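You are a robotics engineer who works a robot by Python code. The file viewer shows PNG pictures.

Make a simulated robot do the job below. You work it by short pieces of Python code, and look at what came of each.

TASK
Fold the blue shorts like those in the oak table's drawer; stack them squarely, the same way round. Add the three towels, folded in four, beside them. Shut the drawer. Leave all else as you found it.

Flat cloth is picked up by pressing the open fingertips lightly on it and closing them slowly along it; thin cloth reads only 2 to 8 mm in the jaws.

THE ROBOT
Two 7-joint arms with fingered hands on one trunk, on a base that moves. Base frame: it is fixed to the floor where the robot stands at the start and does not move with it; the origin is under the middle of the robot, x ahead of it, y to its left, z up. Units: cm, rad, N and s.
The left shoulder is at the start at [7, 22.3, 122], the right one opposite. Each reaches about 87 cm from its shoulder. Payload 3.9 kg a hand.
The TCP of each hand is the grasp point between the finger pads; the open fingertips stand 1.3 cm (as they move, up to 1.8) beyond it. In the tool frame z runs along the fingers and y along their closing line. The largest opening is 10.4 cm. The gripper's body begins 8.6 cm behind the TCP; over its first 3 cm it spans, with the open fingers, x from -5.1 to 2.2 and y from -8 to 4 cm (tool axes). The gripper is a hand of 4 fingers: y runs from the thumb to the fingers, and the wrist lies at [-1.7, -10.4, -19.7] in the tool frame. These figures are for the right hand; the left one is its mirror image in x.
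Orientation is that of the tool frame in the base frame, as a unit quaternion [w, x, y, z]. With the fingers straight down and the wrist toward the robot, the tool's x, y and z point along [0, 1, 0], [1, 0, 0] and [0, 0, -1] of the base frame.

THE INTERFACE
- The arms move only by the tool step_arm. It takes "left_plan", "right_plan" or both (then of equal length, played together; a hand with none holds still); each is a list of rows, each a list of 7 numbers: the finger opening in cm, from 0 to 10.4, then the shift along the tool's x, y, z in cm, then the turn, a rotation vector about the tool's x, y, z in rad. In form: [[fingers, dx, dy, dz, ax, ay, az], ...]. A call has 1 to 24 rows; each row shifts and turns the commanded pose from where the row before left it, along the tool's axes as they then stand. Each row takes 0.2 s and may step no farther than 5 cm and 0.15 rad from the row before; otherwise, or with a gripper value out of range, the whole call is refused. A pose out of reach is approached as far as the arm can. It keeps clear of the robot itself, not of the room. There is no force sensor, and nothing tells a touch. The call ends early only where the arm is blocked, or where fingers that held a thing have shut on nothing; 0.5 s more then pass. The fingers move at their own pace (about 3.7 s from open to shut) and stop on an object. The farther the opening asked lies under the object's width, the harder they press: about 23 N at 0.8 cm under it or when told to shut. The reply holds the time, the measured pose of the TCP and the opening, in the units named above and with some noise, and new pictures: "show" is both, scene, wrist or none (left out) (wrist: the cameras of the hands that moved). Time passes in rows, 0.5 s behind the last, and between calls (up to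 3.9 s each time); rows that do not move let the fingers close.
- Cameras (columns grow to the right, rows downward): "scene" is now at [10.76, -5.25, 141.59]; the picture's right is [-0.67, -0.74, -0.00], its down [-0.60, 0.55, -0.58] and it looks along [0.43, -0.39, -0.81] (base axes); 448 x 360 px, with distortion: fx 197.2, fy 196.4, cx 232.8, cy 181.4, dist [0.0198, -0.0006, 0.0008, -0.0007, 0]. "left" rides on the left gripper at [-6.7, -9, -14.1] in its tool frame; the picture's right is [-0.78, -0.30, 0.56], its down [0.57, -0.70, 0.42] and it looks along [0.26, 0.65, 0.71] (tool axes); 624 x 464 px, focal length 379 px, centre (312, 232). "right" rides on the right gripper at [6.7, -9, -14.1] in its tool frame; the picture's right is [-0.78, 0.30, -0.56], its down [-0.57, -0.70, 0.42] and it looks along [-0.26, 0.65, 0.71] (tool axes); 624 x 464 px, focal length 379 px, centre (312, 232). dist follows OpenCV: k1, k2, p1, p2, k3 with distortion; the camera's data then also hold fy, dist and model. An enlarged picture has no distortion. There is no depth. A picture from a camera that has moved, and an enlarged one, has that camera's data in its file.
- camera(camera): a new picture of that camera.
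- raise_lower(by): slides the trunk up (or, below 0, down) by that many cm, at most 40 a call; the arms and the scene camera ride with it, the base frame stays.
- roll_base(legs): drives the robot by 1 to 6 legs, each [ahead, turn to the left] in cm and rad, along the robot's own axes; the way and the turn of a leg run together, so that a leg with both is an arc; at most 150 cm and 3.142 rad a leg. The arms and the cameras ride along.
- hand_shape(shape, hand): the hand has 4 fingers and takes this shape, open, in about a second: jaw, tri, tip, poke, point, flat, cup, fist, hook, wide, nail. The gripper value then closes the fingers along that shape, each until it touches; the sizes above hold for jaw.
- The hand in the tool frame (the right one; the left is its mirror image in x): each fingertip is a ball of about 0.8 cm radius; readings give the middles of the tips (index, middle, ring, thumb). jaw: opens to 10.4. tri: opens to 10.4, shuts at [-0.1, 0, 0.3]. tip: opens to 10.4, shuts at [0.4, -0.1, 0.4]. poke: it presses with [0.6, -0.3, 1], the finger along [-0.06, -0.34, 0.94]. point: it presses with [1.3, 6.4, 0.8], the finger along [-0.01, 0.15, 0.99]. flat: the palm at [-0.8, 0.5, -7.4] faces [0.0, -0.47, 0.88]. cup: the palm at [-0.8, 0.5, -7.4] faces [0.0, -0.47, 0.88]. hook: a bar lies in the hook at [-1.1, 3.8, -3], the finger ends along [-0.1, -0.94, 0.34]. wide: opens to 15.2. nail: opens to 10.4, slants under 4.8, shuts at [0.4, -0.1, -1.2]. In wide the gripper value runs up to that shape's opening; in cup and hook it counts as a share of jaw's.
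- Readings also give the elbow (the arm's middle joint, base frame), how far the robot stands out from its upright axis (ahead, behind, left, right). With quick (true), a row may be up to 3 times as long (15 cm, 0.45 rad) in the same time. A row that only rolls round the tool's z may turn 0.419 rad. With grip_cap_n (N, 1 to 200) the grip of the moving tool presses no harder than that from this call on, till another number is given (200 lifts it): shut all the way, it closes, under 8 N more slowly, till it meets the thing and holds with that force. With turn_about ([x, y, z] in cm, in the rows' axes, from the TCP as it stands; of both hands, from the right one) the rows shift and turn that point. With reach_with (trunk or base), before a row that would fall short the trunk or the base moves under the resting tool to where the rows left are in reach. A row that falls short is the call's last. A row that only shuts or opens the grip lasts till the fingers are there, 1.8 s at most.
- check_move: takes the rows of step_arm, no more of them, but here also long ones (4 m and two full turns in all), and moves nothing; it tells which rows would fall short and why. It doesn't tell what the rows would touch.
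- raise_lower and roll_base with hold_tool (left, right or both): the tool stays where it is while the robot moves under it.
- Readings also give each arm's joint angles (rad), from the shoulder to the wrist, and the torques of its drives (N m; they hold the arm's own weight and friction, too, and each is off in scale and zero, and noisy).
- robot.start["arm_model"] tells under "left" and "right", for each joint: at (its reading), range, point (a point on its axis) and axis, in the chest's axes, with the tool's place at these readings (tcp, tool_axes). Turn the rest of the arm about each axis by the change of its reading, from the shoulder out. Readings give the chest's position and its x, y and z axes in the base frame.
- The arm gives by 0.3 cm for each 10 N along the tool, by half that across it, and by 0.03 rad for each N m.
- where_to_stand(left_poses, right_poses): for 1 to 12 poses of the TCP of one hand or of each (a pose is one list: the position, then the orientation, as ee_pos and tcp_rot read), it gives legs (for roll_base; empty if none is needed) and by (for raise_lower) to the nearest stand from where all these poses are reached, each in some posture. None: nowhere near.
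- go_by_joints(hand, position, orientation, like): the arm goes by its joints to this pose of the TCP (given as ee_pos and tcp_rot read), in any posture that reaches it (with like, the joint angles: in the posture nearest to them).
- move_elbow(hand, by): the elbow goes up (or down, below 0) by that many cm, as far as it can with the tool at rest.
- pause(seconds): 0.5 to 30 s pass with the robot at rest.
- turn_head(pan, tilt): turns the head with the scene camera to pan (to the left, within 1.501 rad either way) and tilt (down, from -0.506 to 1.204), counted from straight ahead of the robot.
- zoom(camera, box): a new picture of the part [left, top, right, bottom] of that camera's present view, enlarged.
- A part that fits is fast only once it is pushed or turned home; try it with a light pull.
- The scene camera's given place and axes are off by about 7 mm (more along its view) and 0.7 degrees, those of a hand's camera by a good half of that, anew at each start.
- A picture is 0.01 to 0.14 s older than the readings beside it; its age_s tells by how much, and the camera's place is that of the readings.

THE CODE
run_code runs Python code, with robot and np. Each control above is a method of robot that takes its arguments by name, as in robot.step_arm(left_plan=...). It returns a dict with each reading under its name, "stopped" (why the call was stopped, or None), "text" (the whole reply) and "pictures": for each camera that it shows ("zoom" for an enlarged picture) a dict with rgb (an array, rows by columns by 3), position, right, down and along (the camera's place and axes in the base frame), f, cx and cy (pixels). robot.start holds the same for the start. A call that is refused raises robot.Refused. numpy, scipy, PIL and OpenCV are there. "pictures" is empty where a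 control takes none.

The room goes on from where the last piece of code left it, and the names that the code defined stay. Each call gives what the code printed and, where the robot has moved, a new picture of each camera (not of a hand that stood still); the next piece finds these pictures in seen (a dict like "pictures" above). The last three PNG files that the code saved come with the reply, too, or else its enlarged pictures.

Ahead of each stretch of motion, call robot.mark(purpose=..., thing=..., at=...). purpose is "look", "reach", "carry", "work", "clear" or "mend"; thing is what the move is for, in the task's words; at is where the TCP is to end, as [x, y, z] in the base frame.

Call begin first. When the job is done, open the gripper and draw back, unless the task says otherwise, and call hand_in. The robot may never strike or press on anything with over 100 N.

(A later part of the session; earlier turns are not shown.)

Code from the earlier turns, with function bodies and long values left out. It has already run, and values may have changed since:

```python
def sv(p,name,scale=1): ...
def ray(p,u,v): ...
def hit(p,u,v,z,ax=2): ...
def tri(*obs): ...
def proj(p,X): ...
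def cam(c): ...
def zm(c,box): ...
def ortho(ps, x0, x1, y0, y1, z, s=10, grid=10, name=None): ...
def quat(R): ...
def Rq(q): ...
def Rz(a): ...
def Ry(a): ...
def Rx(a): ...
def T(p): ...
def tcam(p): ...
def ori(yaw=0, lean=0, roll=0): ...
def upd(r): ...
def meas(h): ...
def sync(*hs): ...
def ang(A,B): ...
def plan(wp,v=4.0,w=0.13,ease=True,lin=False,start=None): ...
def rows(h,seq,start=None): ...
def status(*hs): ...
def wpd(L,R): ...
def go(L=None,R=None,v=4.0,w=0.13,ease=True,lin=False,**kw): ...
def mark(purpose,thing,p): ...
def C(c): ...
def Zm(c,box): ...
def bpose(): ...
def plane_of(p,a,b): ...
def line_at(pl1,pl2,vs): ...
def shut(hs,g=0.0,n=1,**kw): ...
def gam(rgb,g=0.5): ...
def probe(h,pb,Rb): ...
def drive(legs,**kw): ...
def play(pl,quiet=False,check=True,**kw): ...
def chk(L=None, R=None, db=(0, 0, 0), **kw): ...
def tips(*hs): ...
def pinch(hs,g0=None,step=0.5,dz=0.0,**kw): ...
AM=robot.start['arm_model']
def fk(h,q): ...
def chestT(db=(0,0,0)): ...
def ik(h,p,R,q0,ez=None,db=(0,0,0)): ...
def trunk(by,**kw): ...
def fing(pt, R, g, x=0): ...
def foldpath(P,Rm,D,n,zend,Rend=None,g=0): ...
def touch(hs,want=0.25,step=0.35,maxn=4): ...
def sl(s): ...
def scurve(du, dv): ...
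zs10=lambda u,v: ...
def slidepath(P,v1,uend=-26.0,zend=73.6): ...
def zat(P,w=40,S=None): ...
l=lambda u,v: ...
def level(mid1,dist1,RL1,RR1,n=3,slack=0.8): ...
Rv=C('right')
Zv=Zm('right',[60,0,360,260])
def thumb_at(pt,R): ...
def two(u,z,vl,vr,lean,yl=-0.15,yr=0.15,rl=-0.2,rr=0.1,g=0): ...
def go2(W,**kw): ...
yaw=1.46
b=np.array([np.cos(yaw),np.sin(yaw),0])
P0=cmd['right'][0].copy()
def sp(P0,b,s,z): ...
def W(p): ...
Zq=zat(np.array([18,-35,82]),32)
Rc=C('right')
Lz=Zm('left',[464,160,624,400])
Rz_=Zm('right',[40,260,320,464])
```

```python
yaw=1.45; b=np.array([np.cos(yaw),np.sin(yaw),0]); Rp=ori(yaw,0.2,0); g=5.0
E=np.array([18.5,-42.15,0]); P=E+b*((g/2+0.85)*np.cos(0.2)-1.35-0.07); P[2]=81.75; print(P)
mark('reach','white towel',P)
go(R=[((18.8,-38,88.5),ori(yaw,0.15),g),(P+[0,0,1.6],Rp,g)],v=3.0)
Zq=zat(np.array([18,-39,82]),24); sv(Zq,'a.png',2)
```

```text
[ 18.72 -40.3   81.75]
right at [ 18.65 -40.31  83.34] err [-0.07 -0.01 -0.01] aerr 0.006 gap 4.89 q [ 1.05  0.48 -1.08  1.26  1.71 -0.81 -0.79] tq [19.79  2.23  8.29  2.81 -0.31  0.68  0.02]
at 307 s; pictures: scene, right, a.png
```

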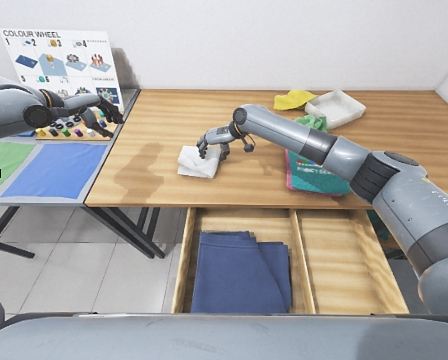

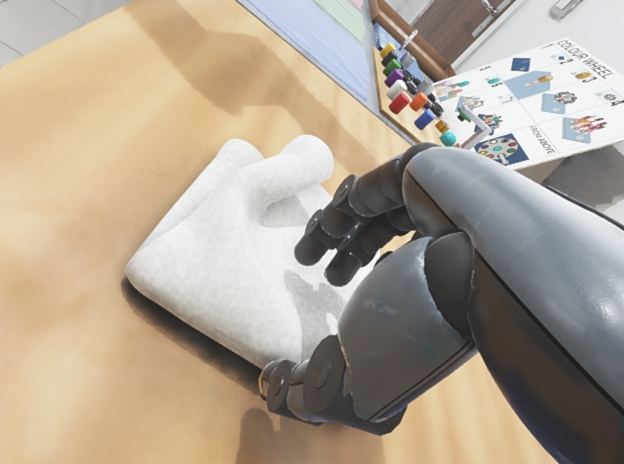

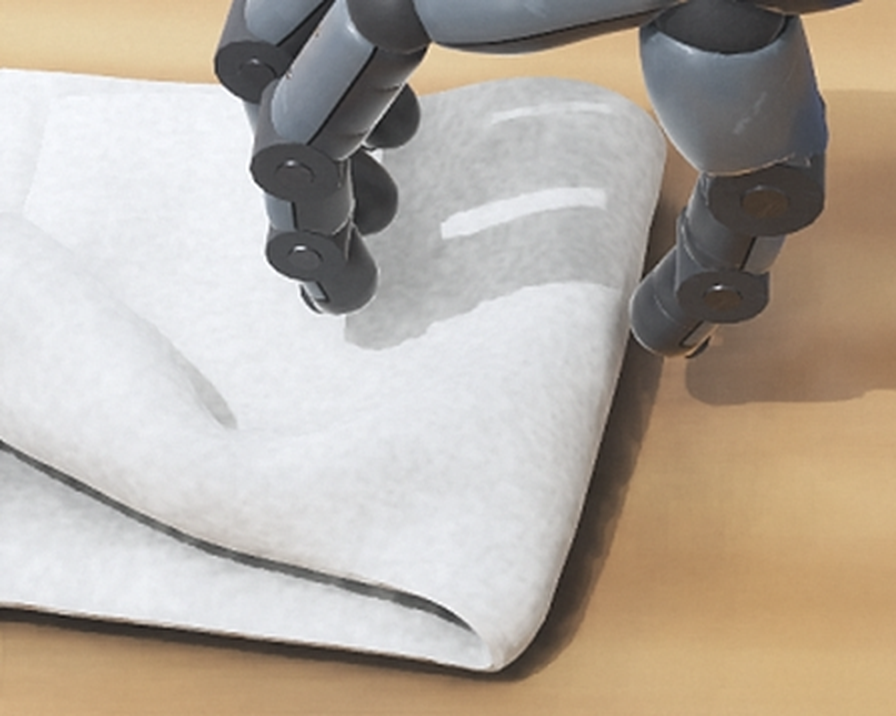

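```python
go(R=[(P,Rp,g)],v=1.2,quiet=True); touch('right',maxn=2)
pinch('right')
Zq=zat(np.array([18,-37,82]),28); sv(Zq,'a.png',2)
```

```text
right at [ 18.7 -40.3  81.7] err [-0.02 -0.    0.3 ] aerr 0.006 gap 4.94 q [ 1.05  0.46 -1.1   1.21  1.73 -0.79 -0.83] tq [16.7   2.52  5.82  2.59 -0.35  0.33 -0.01]
right tips z [81.93 81.97 82.38 80.75] tool [[1.0, 3.21, 0.43], [-1.11, 3.18, 0.39], [-3.19, 3.34, 0.01], [0.01, -3.37, 0.27]]
right at [ 18.65 -40.12  81.71] err [-0.07  0.18  0.31] aerr 0.009 gap 1.54 q [ 1.05  0.46 -1.09  1.21  1.74 -0.79 -0.84] tq [16.6   4.22  5.87  2.02 -0.64 -0.06  0.  ]
at 312 s; pictures: scene, right, a.png
```

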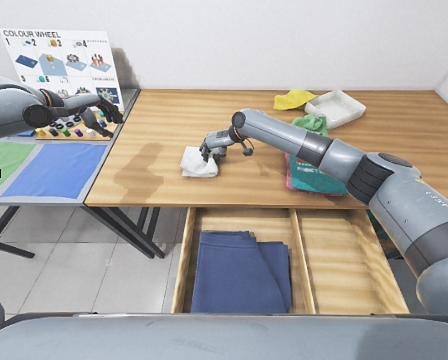

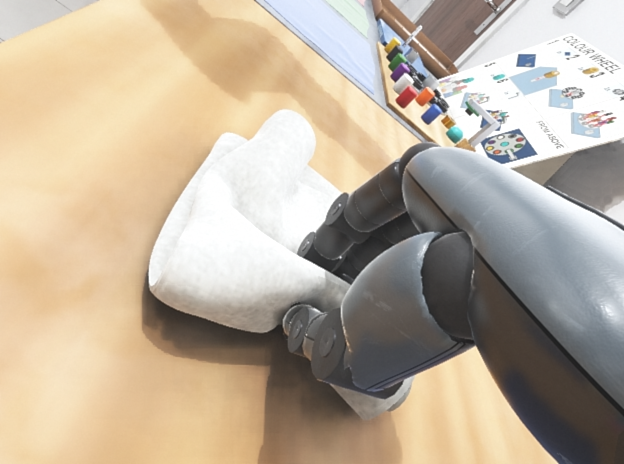

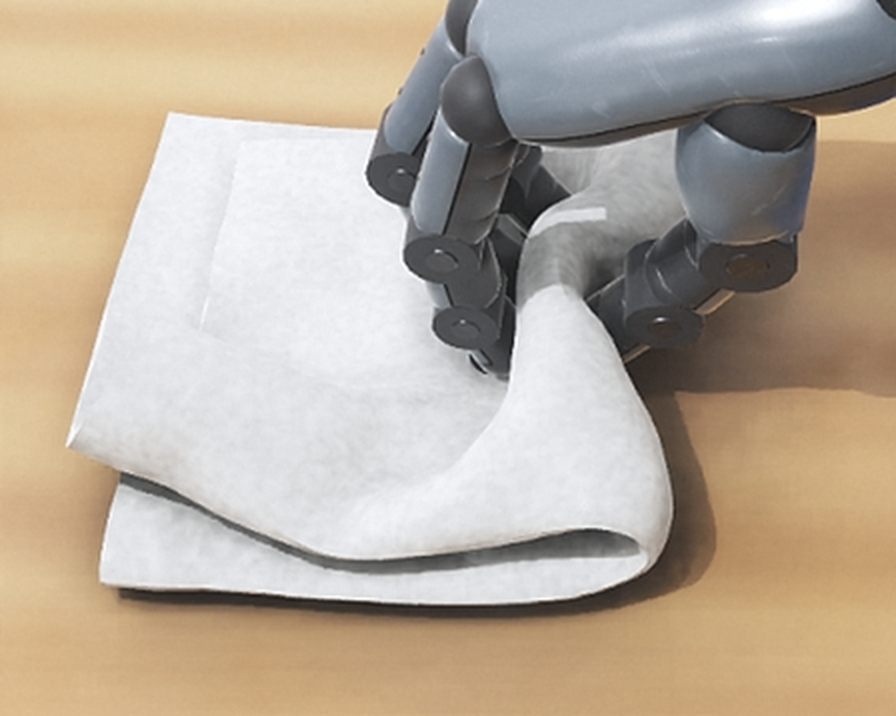

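```python
WP=[((18.3,-40,88),ori(1.45,0.15),0),((13,-47,97.5),ori(1.15,0.1),0),((3,-65,99),ori(0.55,0.2),0),((-4,-81,92),ori(0,0.3),0)]
chk(R=WP+[((-6,-81.5,79),ori(0,0.4),0),((-10,-81.5,73),ori(0,0.3),0),((-15,-81.5,69),ori(0,0.2),0)])
mark('carry','white towel',[-14,-81.5,69])
go(R=WP,v=3.4,w=0.12)
Zq=zat(np.array([-6,-80,80]),50); sv(Zq,'a.png',2)
```

```text
23 rows; ["right hand would fall short: row 11, 12, 13, 14, 15, 16, 17, 18, 19, 20, 21, 22, 23 (row 11: the arm would meet the robot's body; short by 0.6 cm and 0.017 rad; another posture of the arm reaches the last pose; with reach_with the robot looks for a place from which the rows are in reach)"]
19 rows; right hand would fall short: row 13, 14, 15, 16, 17, 18, 19 (row 13: the arm would meet the robot's body; short by 0.5 cm and 0.017 rad; another posture of the arm reaches the last pose; with reach_with the robot looks for a place from which the rows are in reach)
right fingertips at the last pose, as now bent (base frame): [[36.7, -69.6, 91.9], [36.4, -71.5, 92.0], [35.3, -73.3, 92.2], [34.3, -69.7, 91.6]]
Traceback (most recent call last):
  File "code132", line 4, in <module>
    go(R=WP,v=3.4,w=0.12)
    ~~^^^^^^^^^^^^^^^^^^^
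  File "code7", line 75, in go
    def go(L=None,R=None,v=4.0,w=0.13,ease=True,lin=False,**kw): return play(plan(wpd(L,R),v,w,ease,lin),**kw)
                                                                        ~~~~^^^^^^^^^^^^^^^^^^^^^^^^^^^^^^^^^^
  File "code19", line 7, in play
    if 'fall short' in t: print(N,'rows;',t); raise RuntimeError('not in reach; nothing moved')
                                              ^^^^^^^^^^^^^^^^^^^^^^^^^^^^^^^^^^^^^^^^^^^^^^^^^
RuntimeError: not in reach; nothing moved
at 312 s; pictures: scene
```

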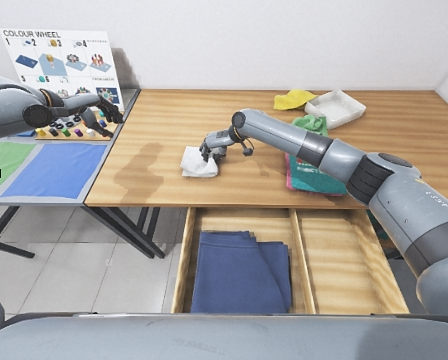

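```python
q0=np.array([1.05,0.46,-1.09,1.21,1.74,-0.79,-0.84])
for dz in [12,15,18]:
    WP=[((18.6,-40.2,81.7+dz),ori(1.45,0.2),0),((12,-50,98),ori(1.1,0.1),0),((3,-66,98),ori(0.55,0.1),0),((-3,-81,92),ori(0,0.2),0),((-6,-81.5,79),ori(0,0.4),0),((-10,-81.5,73),ori(0,0.3),0),((-15,-81.5,69),ori(0,0.2),0)]
    chk(R=WP,db=(0,0,dz))
```

```text
21 rows; ['every row is in reach']
21 rows; ['every row is in reach']
21 rows; ['every row is in reach']
at 312 s; pictures: scene
```

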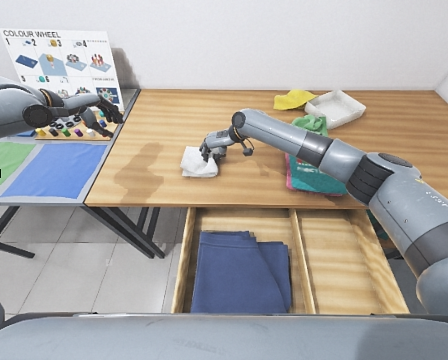

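```python
mark('carry','white towel',[-14,-81.5,69])
trunk(13); status('right')
WP=[((12,-50,98),ori(1.1,0.1),0),((3,-66,98),ori(0.55,0.1),0),((-4,-81,90),ori(0,0.25),0)]
go(R=WP,v=3.4,w=0.12)
Zq=zat(np.array([-6,-80,80]),50); sv(Zq,'a.png',2)
```

```text
trunk [5.56, -27.98, 130.85] None
right at [ 18.72 -40.24  94.32] err [0. 0. 0.] aerr 0.000 gap 1.19 q [ 1.05  0.46 -1.11  1.21  1.74 -0.79 -0.83] tq [20.06  2.86  8.4   3.42 -0.27  0.82  0.1 ]
right at [ -4.02 -81.1   90.03] err [-0.02 -0.1   0.03] aerr 0.001 gap 0.84 q [-0.66  1.26 -0.35  2.15 -0.55 -0.49  1.66] tq [ 2.05  7.06  6.54  4.9  -0.57 -0.01  0.09]
at 319 s; pictures: scene, right, left, a.png
```

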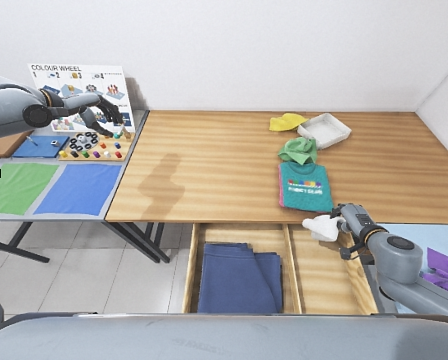

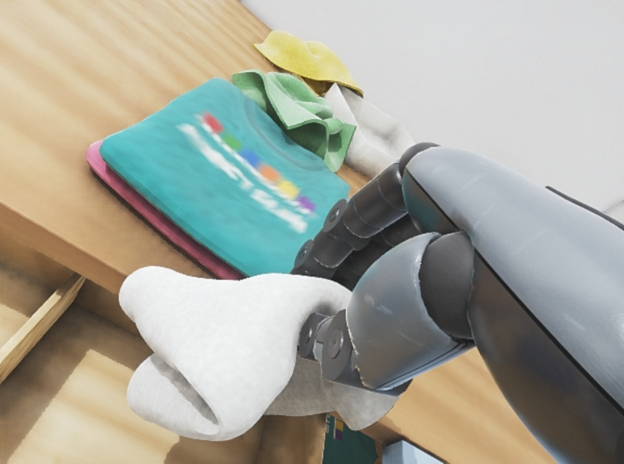

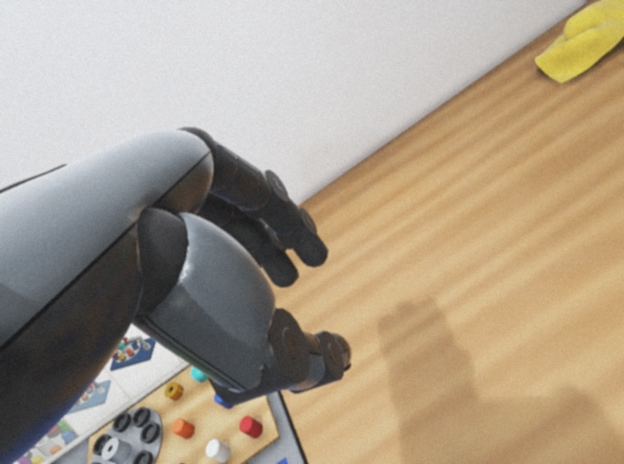

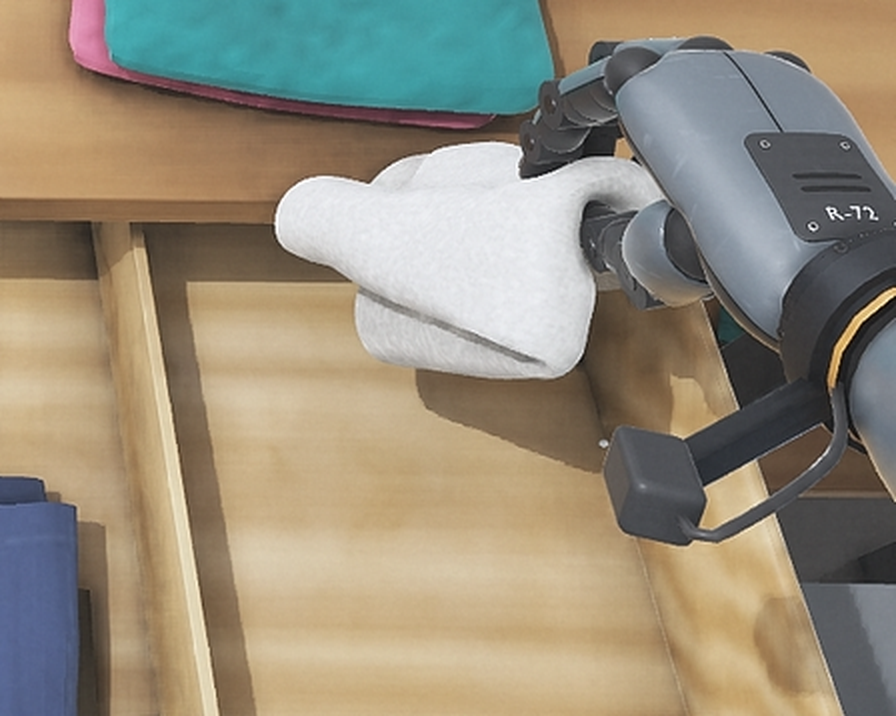

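```python
Rc=C('right')
Rz_=Zm('right',[90,220,430,464]); sv(Rz_,'b.png',1.5)
Z2=zat(np.array([-3,-78,86]),24); sv(Z2,'a.png',2)
print(tri((Zq,278/2,215/2),(Rc,120,295)))
print(tri((Zq,545/2,362/2),(Rc,218,427)))
print(tri((Zq,360/2,335/2),(Rc,128,398)))
```

```text
(array([ -0.17, -73.94,  79.35]), [1.01, 1.01])
(array([ -8.1 , -80.62,  85.51]), [0.5, 0.5])
(array([ -4.23, -77.74,  76.43]), [0.82, 0.82])
at 319 s; pictures: b.png, a.png
```

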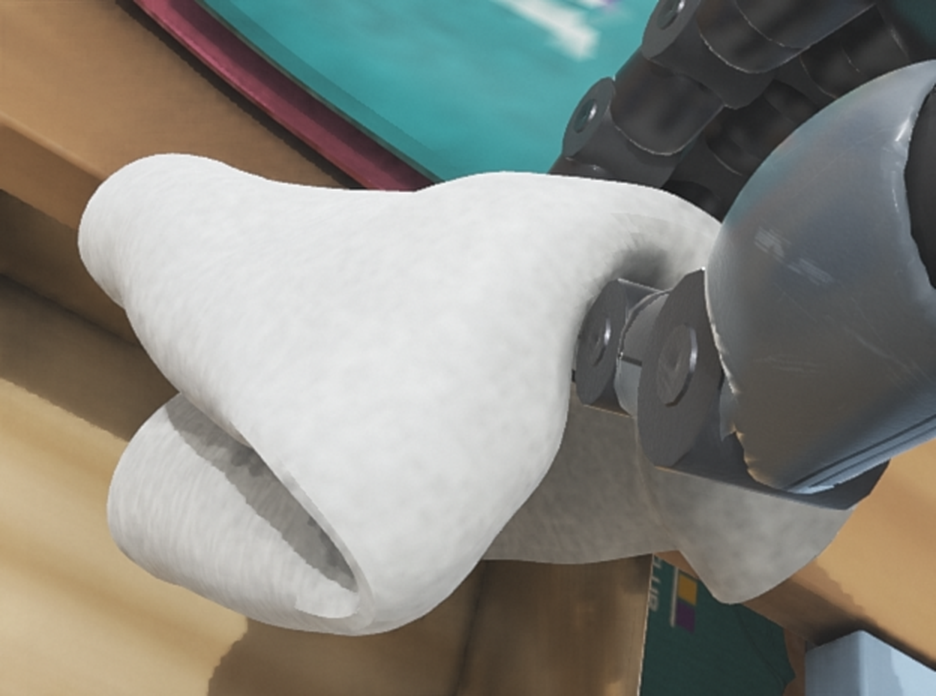

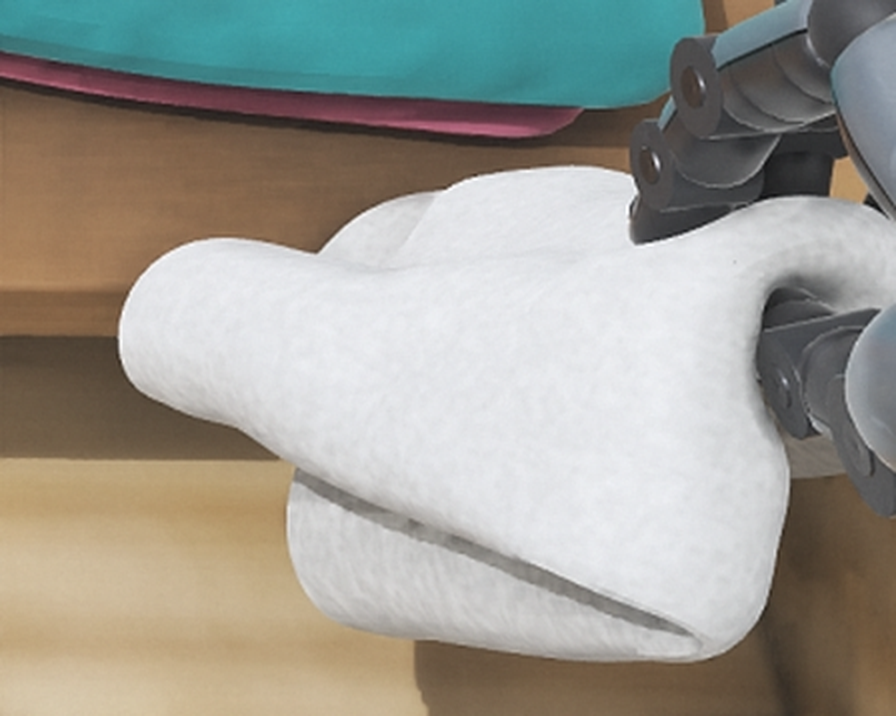

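```python
print('light patch corner',tri((Zq,188/2,282/2),(Rc,91,350)))
for z in (65.5,66.5):
    print(z,[hit(Zq,x/2,y/2,z).round(1) for x,y in [(590,375),(690,712),(188,282),(160,282),(222,712)]])
print([hit(Zq,x/2,y/2,76).round(1) for x,y in [(135,228),(210,712),(712,325),(835,712)]])
sv(Rc,'b.png',1.5)
```

```text
light patch corner (array([  2.51, -74.18,  65.72]), [0.66, 0.66])
65.5 [array([ -1.3, -93.3,  65.5]), array([-16.2, -93.1,  65.5]), array([  3.3, -74.5,  65.5]), array([  3.3, -73.1,  65.5]), array([-16.3, -72.7,  65.5])]
66.5 [array([ -1.7, -92.7,  66.5]), array([-16.4, -92.6,  66.5]), array([  2.9, -74.2,  66.5]), array([  2.9, -72.8,  66.5]), array([-16.5, -72.4,  66.5])]
[array([  1.6, -69.3,  76. ]), array([-18.1, -69.2,  76. ]), array([ -2.7, -93.6,  76. ]), array([-17.9, -93.1,  76. ])]
at 319 s; pictures: b.png
```

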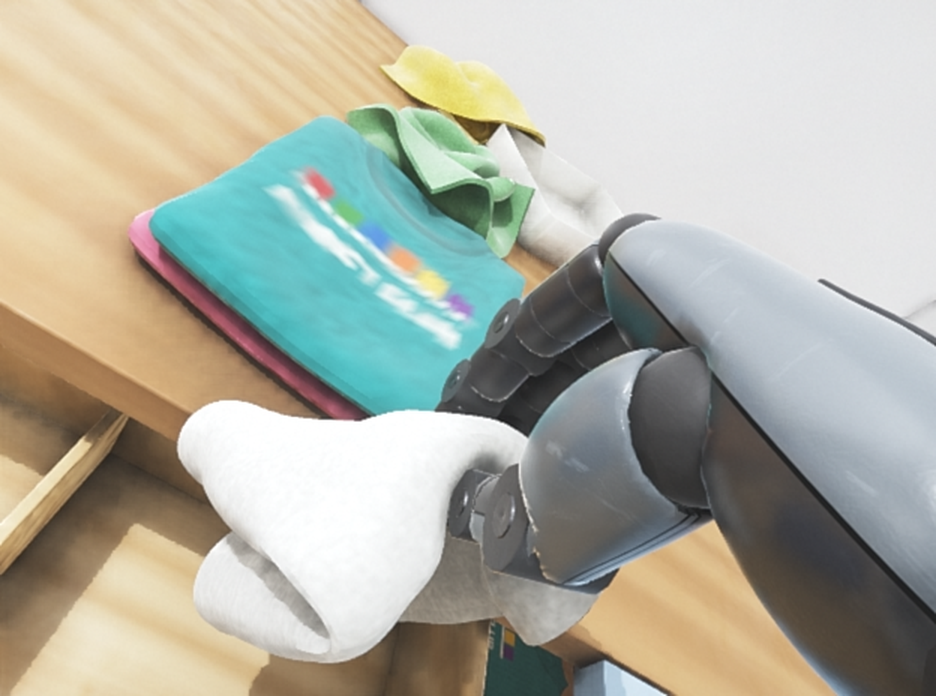

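```python
WP=[((-4.5,-81.6,81.5),ori(0,0.5),0),((-7,-81.7,77),ori(0,0.55),0),((-11.5,-81.7,72.3),ori(0,0.5),0),((-14.5,-81.7,69.3),ori(0,0.35),0)]
go(R=WP,v=2.2,w=0.1)
Zq=zat(np.array([-10,-81,68]),34); sv(Zq,'a.png',2)
```

```text
right at [-14.49 -81.78  69.29] err [ 0.01 -0.08 -0.01] aerr 0.005 gap 0.78 q [-0.7   0.07  0.06  1.42 -0.77  0.36  0.76] tq [-3.02  1.83  2.51  5.8   0.01  0.87  0.02]
at 322 s; pictures: scene, right, a.png
```

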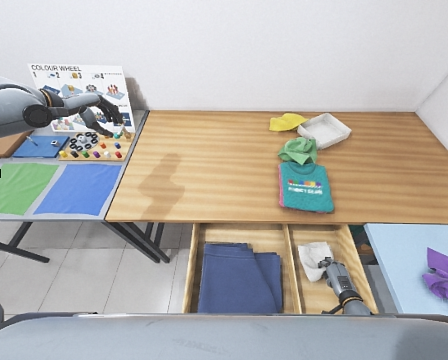

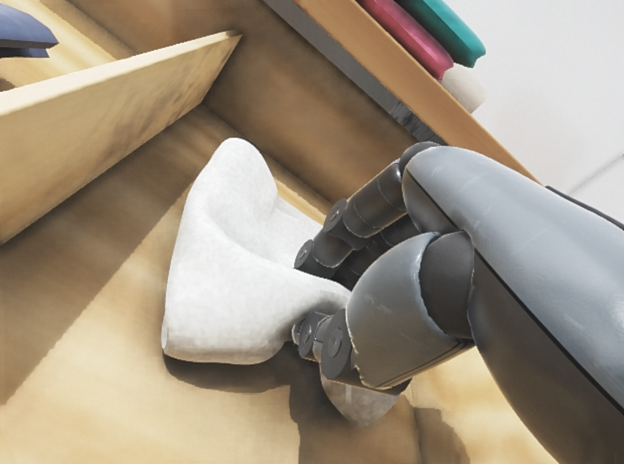

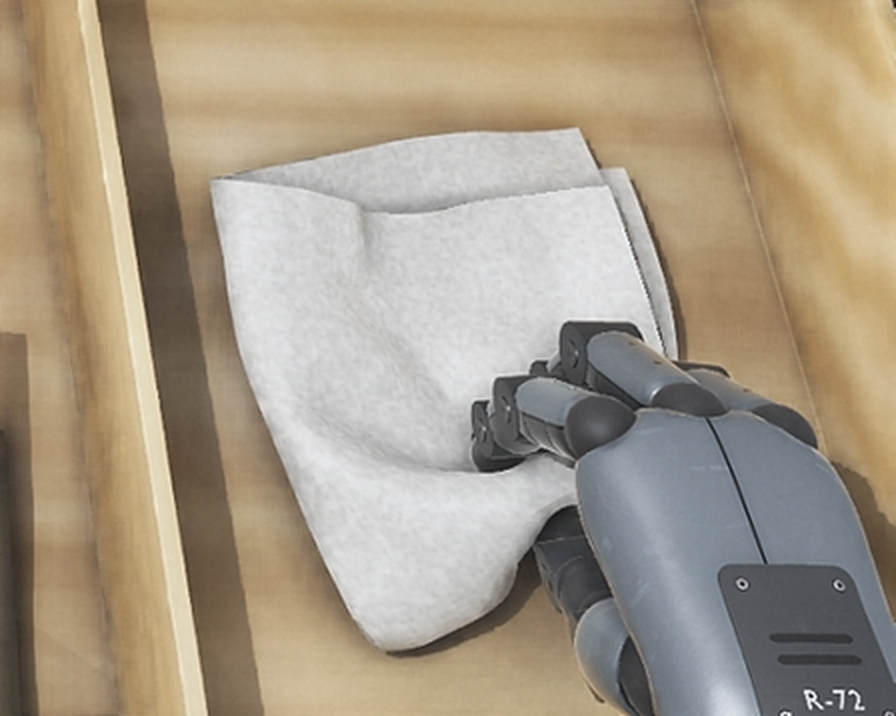

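```python
go(R=[((-14.9,-81.7,68.4),ori(0,0.25),0)],v=1.0,quiet=True)
mark('clear','white towel',[-17,-81.7,80])
Rr=ori(0,0.25)
play({'right':[(np.array([-14.9-0.12*i,-81.7,68.4+0.12*i]),Rr,5.0) for i in range(1,8)]},quiet=True)
go(R=[((-17.2,-81.7,72),Rr,5),((-18,-81.7,80),ori(0,0.35),5)],v=2.5)
Zq=zat(np.array([-10,-81,68]),34); sv(Zq,'a.png',2)
```

```text
right at [-18.06 -81.72  80.06] err [-0.06 -0.02  0.06] aerr 0.004 gap 5.05 q [-1.03  0.23 -0.03  1.87 -0.79  0.22  0.96] tq [-5.07  1.85  3.29  6.18 -0.04  0.79  0.01]
at 326 s; pictures: scene, right, a.png
```

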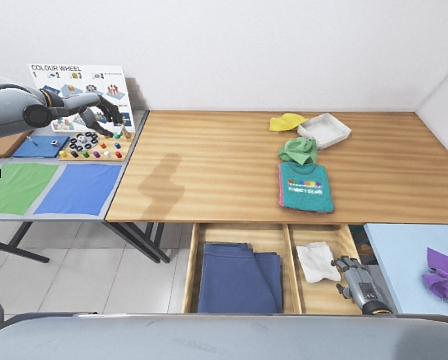

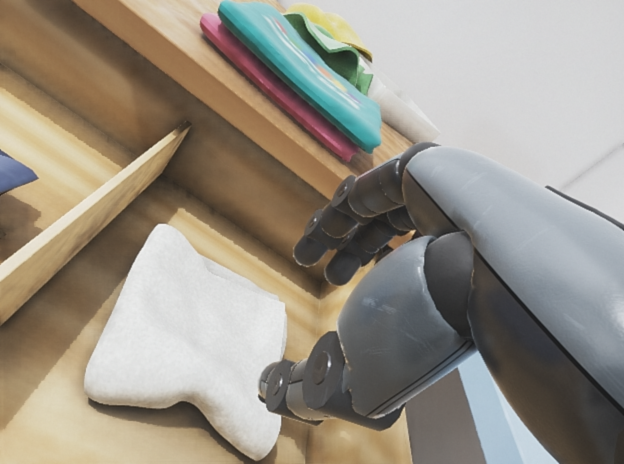

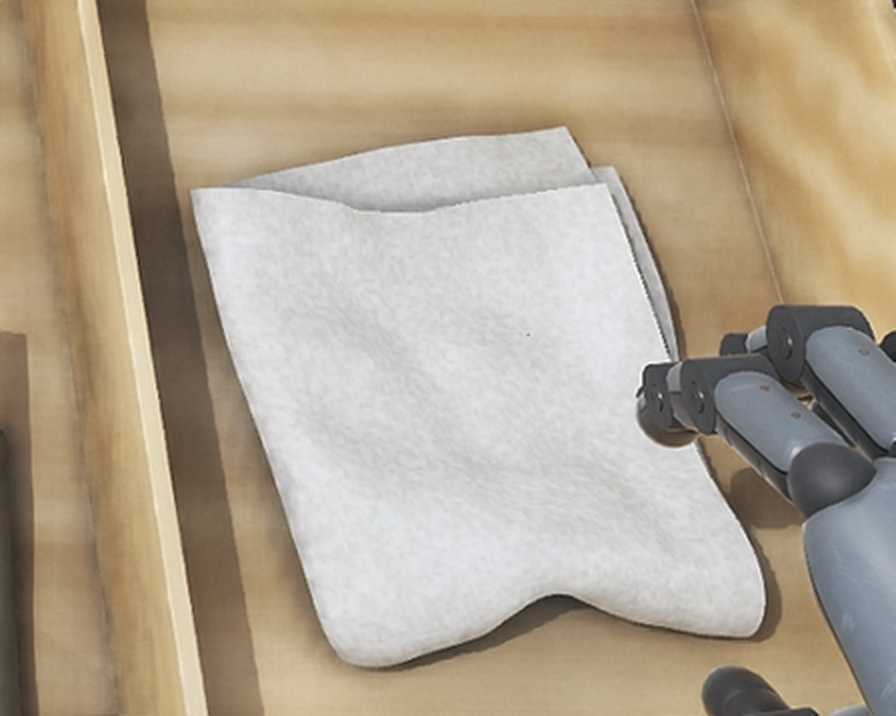

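```python
Rc=C('right')
for n,(x,y,z) in dict(A=(607,183,68),B=(567,127,67),Cc=(618,167,67),FL=(192,189,68.5),NL=(350,662,67),NR=(760,632,67),dent=(560,594,67.5)).items(): print(n,hit(Zq,x/2,y/2,z).round(1))
print(tri((Zq,560/2,594/2),(Rc,185,402)), tri((Zq,192/2,189/2),(Rc,160,224)))
ortho([Zq],-24,4,-95,-68,67.5,s=25,grid=5,name='a.png')
Rz_=Zm('right',[60,200,340,464]); sv(Rz_,'b.png',1.5)
```

```text
A [ -4.3 -87.3  68. ]
B [ -2.2 -87.   67. ]
Cc [ -3.5 -88.3  67. ]
FL [ -4.8 -73.8  68.5]
NL [-18.  -76.5  67. ]
NR [-17.1 -88.7  67. ]
dent [-16.2 -82.9  67.5]
(array([-16.47, -82.1 ,  67.3 ]), [0.8, 0.8]) (array([ -5.01, -73.42,  68.71]), [0.37, 0.37])
at 326 s; pictures: a.png, b.png
```

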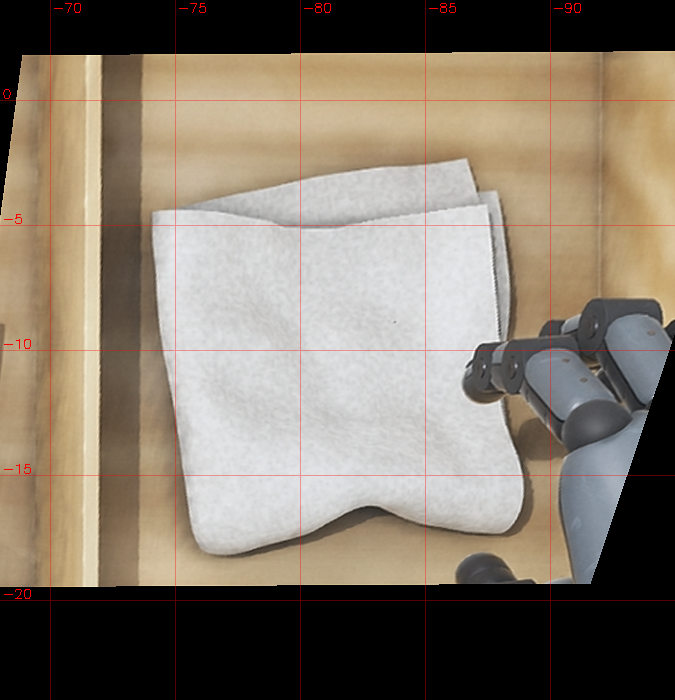

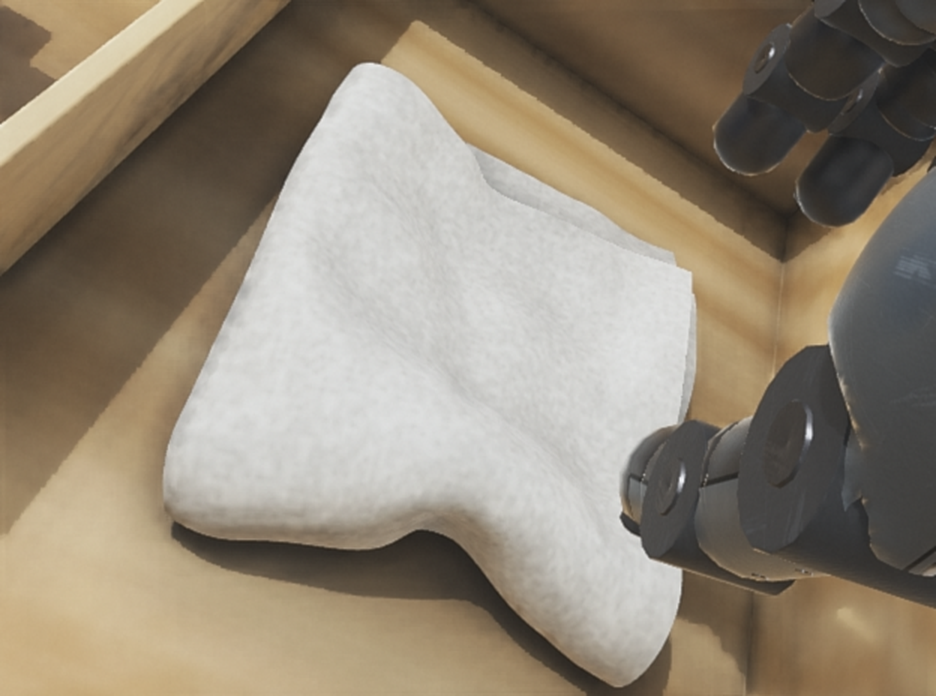

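```python
Zg=zat(np.array([38,-79,83]),30); sv(Zg,'a.png',2)
sv(Rv,'b.png',1.5); sv(Zv,'c.png',1.5)
print(Rv['position'],Zv['position'],Zg['position'])
```

```text
[ 31.9  -39.98 121.72] [ 31.9  -39.98 121.72] [-30.46 -47.91 150.49]
at 326 s; pictures: a.png, b.png, c.png
```

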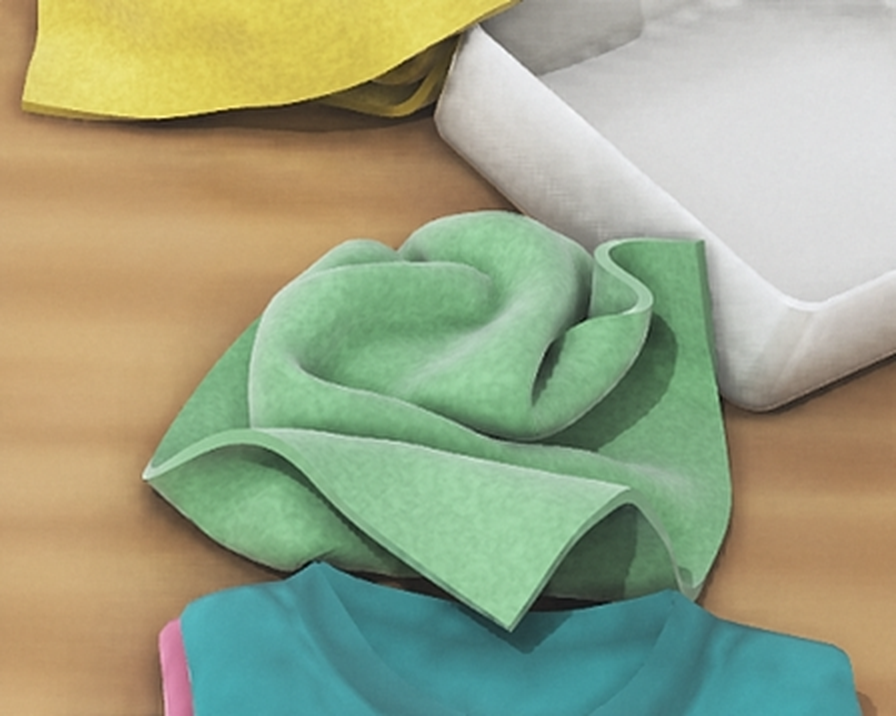

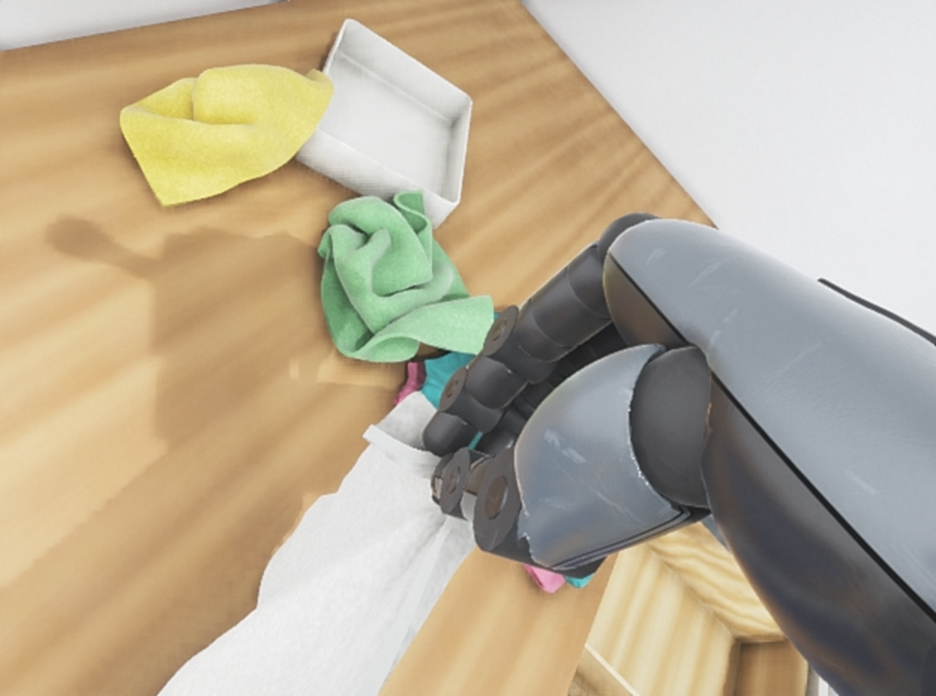

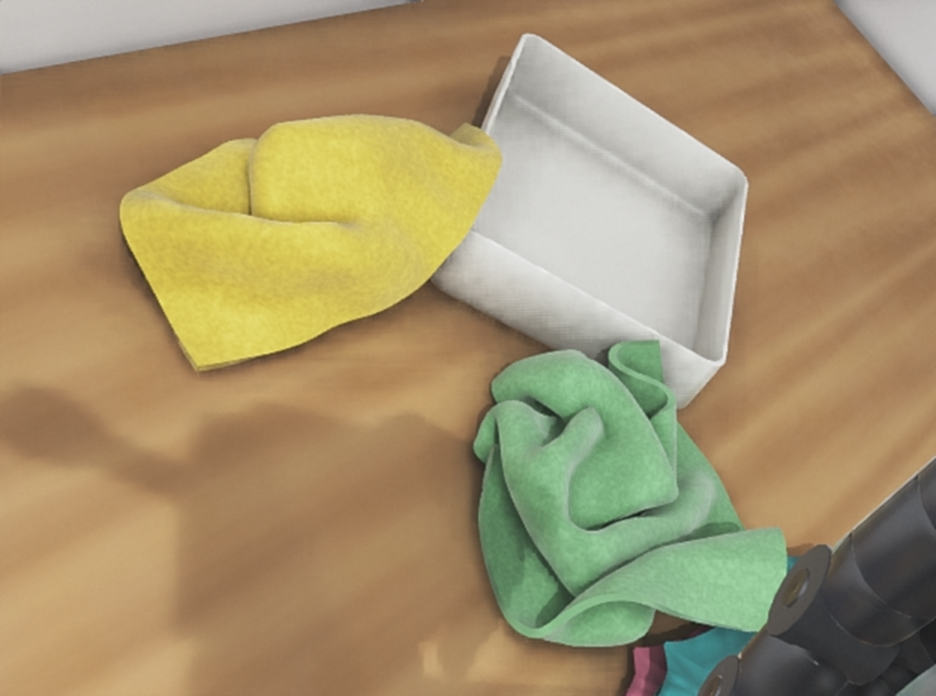

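```python
for n,a,c in [('G1',(510,630),(762,630)),('G1bend',(628,488),(782,530)),('G1left',(262,432),(600,598)),('G2',(703,241),(660,341)),('G2s1',(600,255),(611,352)),('G2s2',(648,298),(667,395)),('Y1',(22,108),(198,370)),('traycorner',(808,310),(722,362))]:
    print(n,tri((Zg,a[0]/2,a[1]/2),(Zv,c[0]/1.5,c[1]/1.5)))
Zy=zat(np.array([58,-78,83]),32); sv(Zy,'a.png',2)
m=AM['right']; pts=np.array(m['point']); print(pts, np.linalg.norm(pts[3]-pts[1]),np.linalg.norm(pts[5]-pts[3]))
```

```text
G1 (array([ 26.2 , -78.14,  83.68]), [0.02, 0.02])
G1bend (array([ 29.29, -81.44,  86.59]), [0.05, 0.05])
G1left (array([ 33.32, -71.45,  84.34]), [0.32, 0.32])
G2 (array([ 41.75, -87.13,  84.86]), [0.0, 0.0])
G2s1 (array([ 42.96, -84.67,  83.41]), [0.25, 0.25])
G2s2 (array([ 39.13, -84.73,  84.66]), [0.15, 0.15])
Y1 (array([ 53.27, -66.78,  80.43]), [0.14, 0.14])
traycorner (array([ 38.6 , -89.77,  84.97]), [0.12, 0.12])
[[  6.99 -15.34   0.01]
 [  5.47 -22.09   0.66]
 [  0.14 -28.16  -2.49]
 [ -9.99 -43.69 -11.14]
 [  1.17 -43.54 -12.95]
 [ 25.13 -44.04 -12.16]
 [ 28.43 -44.02 -16.57]] 29.065642948333345 35.13655219283759
at 326 s; pictures: a.png
```

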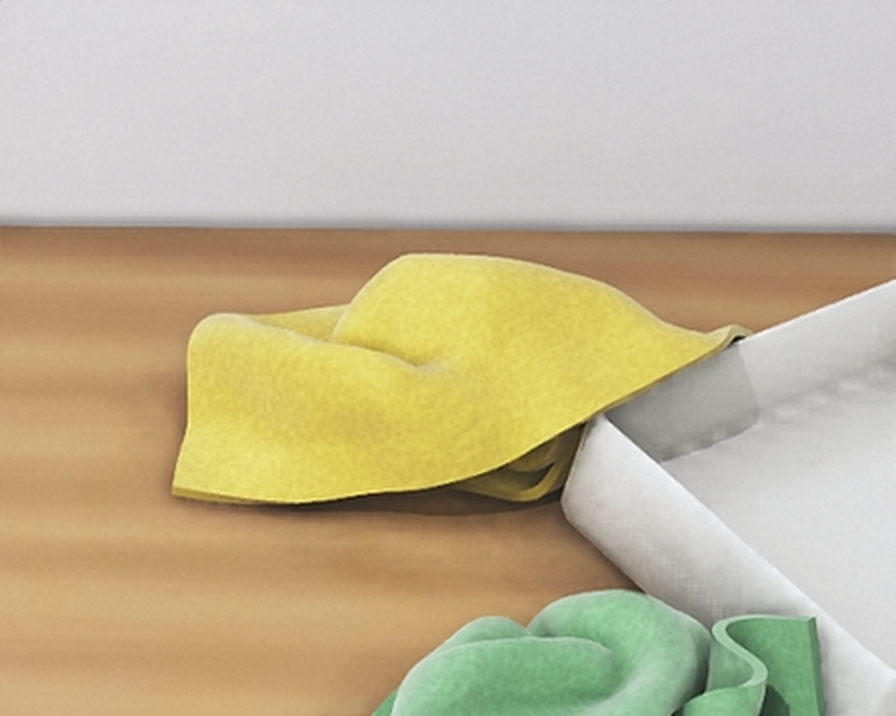

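```python
for n,a,c in [('crook',(535,425),(675,500)),('fold',(640,467),(715,490)),('wallfoot',(690,595),(750,540)),('collarR',(672,590),(790,560)),('collarL',(318,563),(665,645))]:
    print(n,tri((Zg,a[0]/2,a[1]/2),(Zv,c[0]/1.5,c[1]/1.5)))
Gp=np.array([30.2,-79.4,84.9]); Rg=ori(-0.3,0.1,0)
for dz in [0,-4,-8,-12]:
    print(dz); chk(R=[((-8,-81,90+dz),ori(0,0.3),4),((15,-80,95),ori(-0.2,0.25),4),(Gp+[0,0,5],Rg,4),(Gp,Rg,4)],db=(0,0,dz))
```

```text
crook (array([ 34.5 , -80.46,  83.62]), [0.18, 0.18])
fold (array([ 33.4 , -83.8 ,  83.08]), [0.02, 0.02])
wallfoot (array([ 29.88, -85.22,  81.09]), [0.01, 0.01])
collarR (array([ 27.6 , -83.22,  83.99]), [0.06, 0.06])
collarL (array([ 29.35, -73.08,  83.06]), [0.03, 0.03])
0
17 rows; ['every row is in reach']
-4
17 rows; ['every row is in reach']
-8
17 rows; ['every row is in reach']
-12
18 rows; ['every row is in reach']
at 326 s; pictures: scene
```

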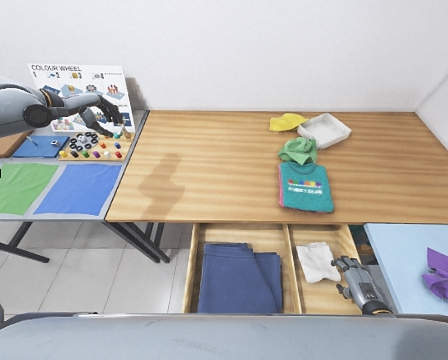

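```python
Gp=np.array([30.0,-79.4,85.0]); Rg=ori(-0.3,0.1,0)
mark('reach','green towel',Gp)
go(R=[((-9,-81,89),ori(0,0.3),3.5),((15,-80,94),ori(-0.2,0.2),3.5),(Gp+[-0.5,0,4.5],Rg,3.5)],v=4.2)
Rc=C('right'); Rz_=Zm('right',[100,180,440,464]); sv(Rz_,'b.png',1.5)
Zq=zat(np.array([31,-79,85]),22); sv(Zq,'a.png',2)
```

```text
right at [ 29.48 -79.42  89.67] err [-0.02 -0.02  0.17] aerr 0.002 gap 3.51 q [ 0.63  0.65 -0.73  1.15  0.3  -0.86  1.  ] tq [17.56  7.02  7.03  4.77 -1.24  0.66  0.1 ]
at 329 s; pictures: scene, right, b.png, a.png
```

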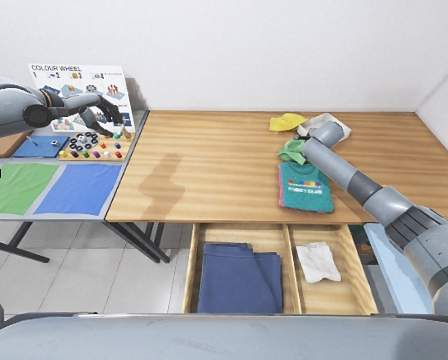

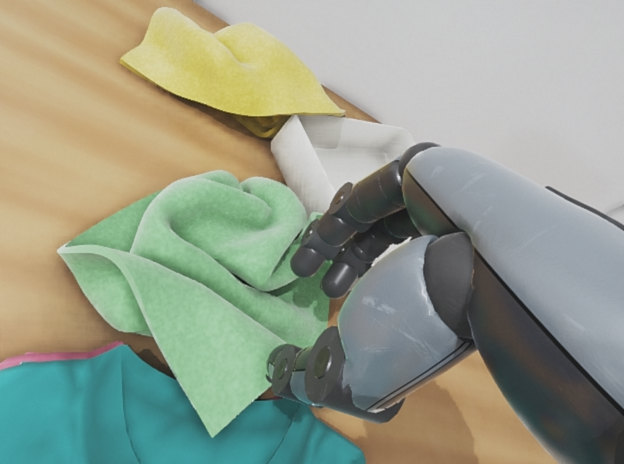

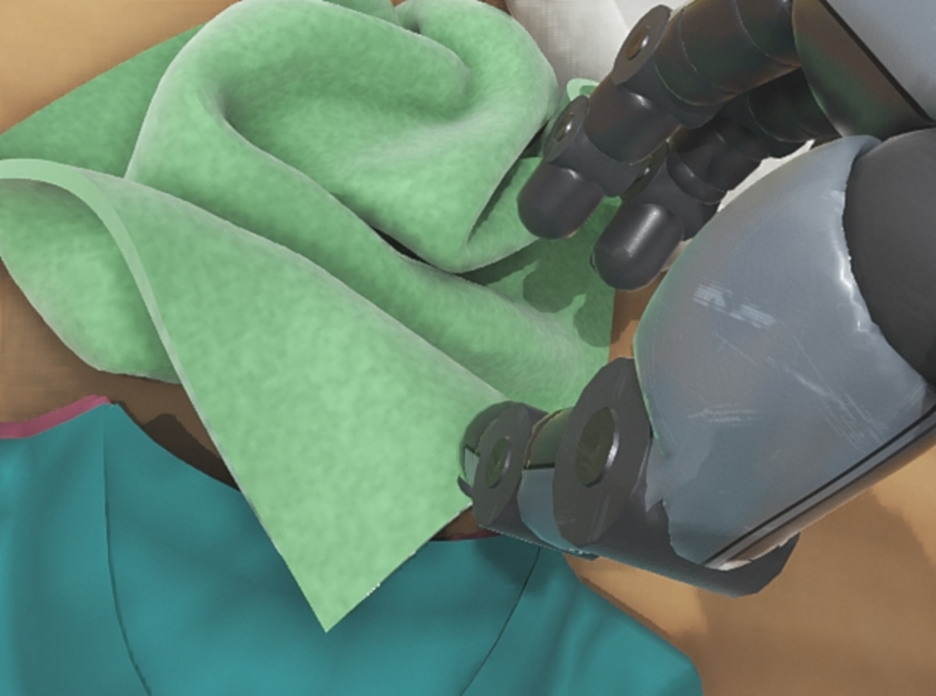

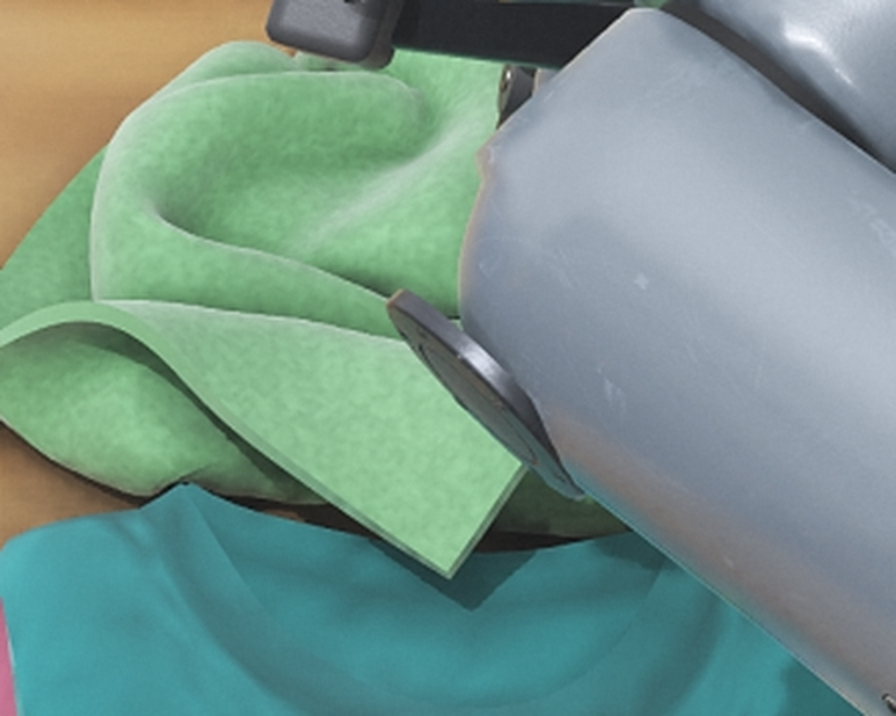

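```python
print('G1',tri((Zg,510/2,630/2),(Rc,213,438)), tri((Zv,762/1.5,630/1.5),(Rc,213,438)))
print('leftfold',tri((Zg,143/2,476/2),(Rc,57,250)))
print('collarL',tri((Zg,318/2,563/2),(Rc,124,343)))
# ridge: rays of the silhouette in both views
for (x,y) in [(400,445),(480,460),(550,473),(620,486)]:
    best=None
    for u in np.arange(27,35,0.1):
        P=hit(Zg,x/2,y/2,u,0); px,py=proj(Rc,P)
        yy=np.interp(px,[130,175,225,283],[254,270,300,341]); 
        if best is None or abs(py-yy)<best[0]: best=(abs(py-yy),P.round(1),(round(px),round(py)))
    print(best)
print('Y1',tri((Zg,22/2,108/2),(Rc,121,62)))
Zyr=Zm('right',[100,0,380,170]); sv(Zyr,'b.png',1.5)
```

```text
G1 (array([ 24.34, -77.05,  85.85]), [0.11, 0.11]) (array([ 25.49, -78.69,  82.58]), [0.69, 0.69])
leftfold (array([ 32.31, -68.37,  83.32]), [0.4, 0.4])
collarL (array([ 27.83, -72.54,  84.77]), [0.08, 0.08])
(np.float64(0.3129459777541115), array([ 30.1, -74.6,  87.5]), (200, 286))
(np.float64(0.4499592282837739), array([ 29.3, -76.7,  87.7]), (243, 312))
(np.float64(0.24286724313077457), array([ 28.3, -78.4,  88.2]), (278, 337))
(np.float64(0.3962737093589226), array([ 29.2, -81.1,  86.7]), (308, 341))
Y1 (array([ 52.52, -66.65,  80.41]), [0.61, 0.61])
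at 329 s; pictures: b.png
```

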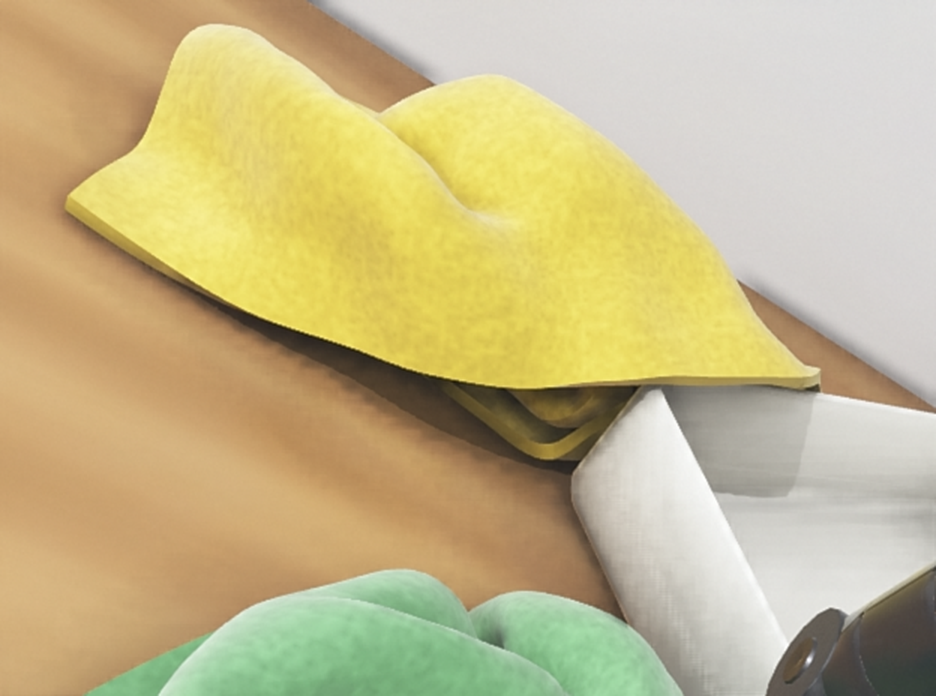

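```python
go(R=[((29.7,-79.4,85.0),Rg,3.5)],v=1.8)
Rz_=Zm('right',[140,200,440,464]); sv(Rz_,'b.png',1.5)
Lc=C('left')
```

```text
right at [ 29.64 -79.39  85.69] err [-0.06  0.01  0.69] aerr 0.003 gap 3.54 q [ 0.64  0.57 -0.76  0.98  0.26 -0.74  1.02] tq [13.17  4.42  4.25  3.19 -0.3   0.13 -0.05]
at 330 s; pictures: scene, right, b.png
```

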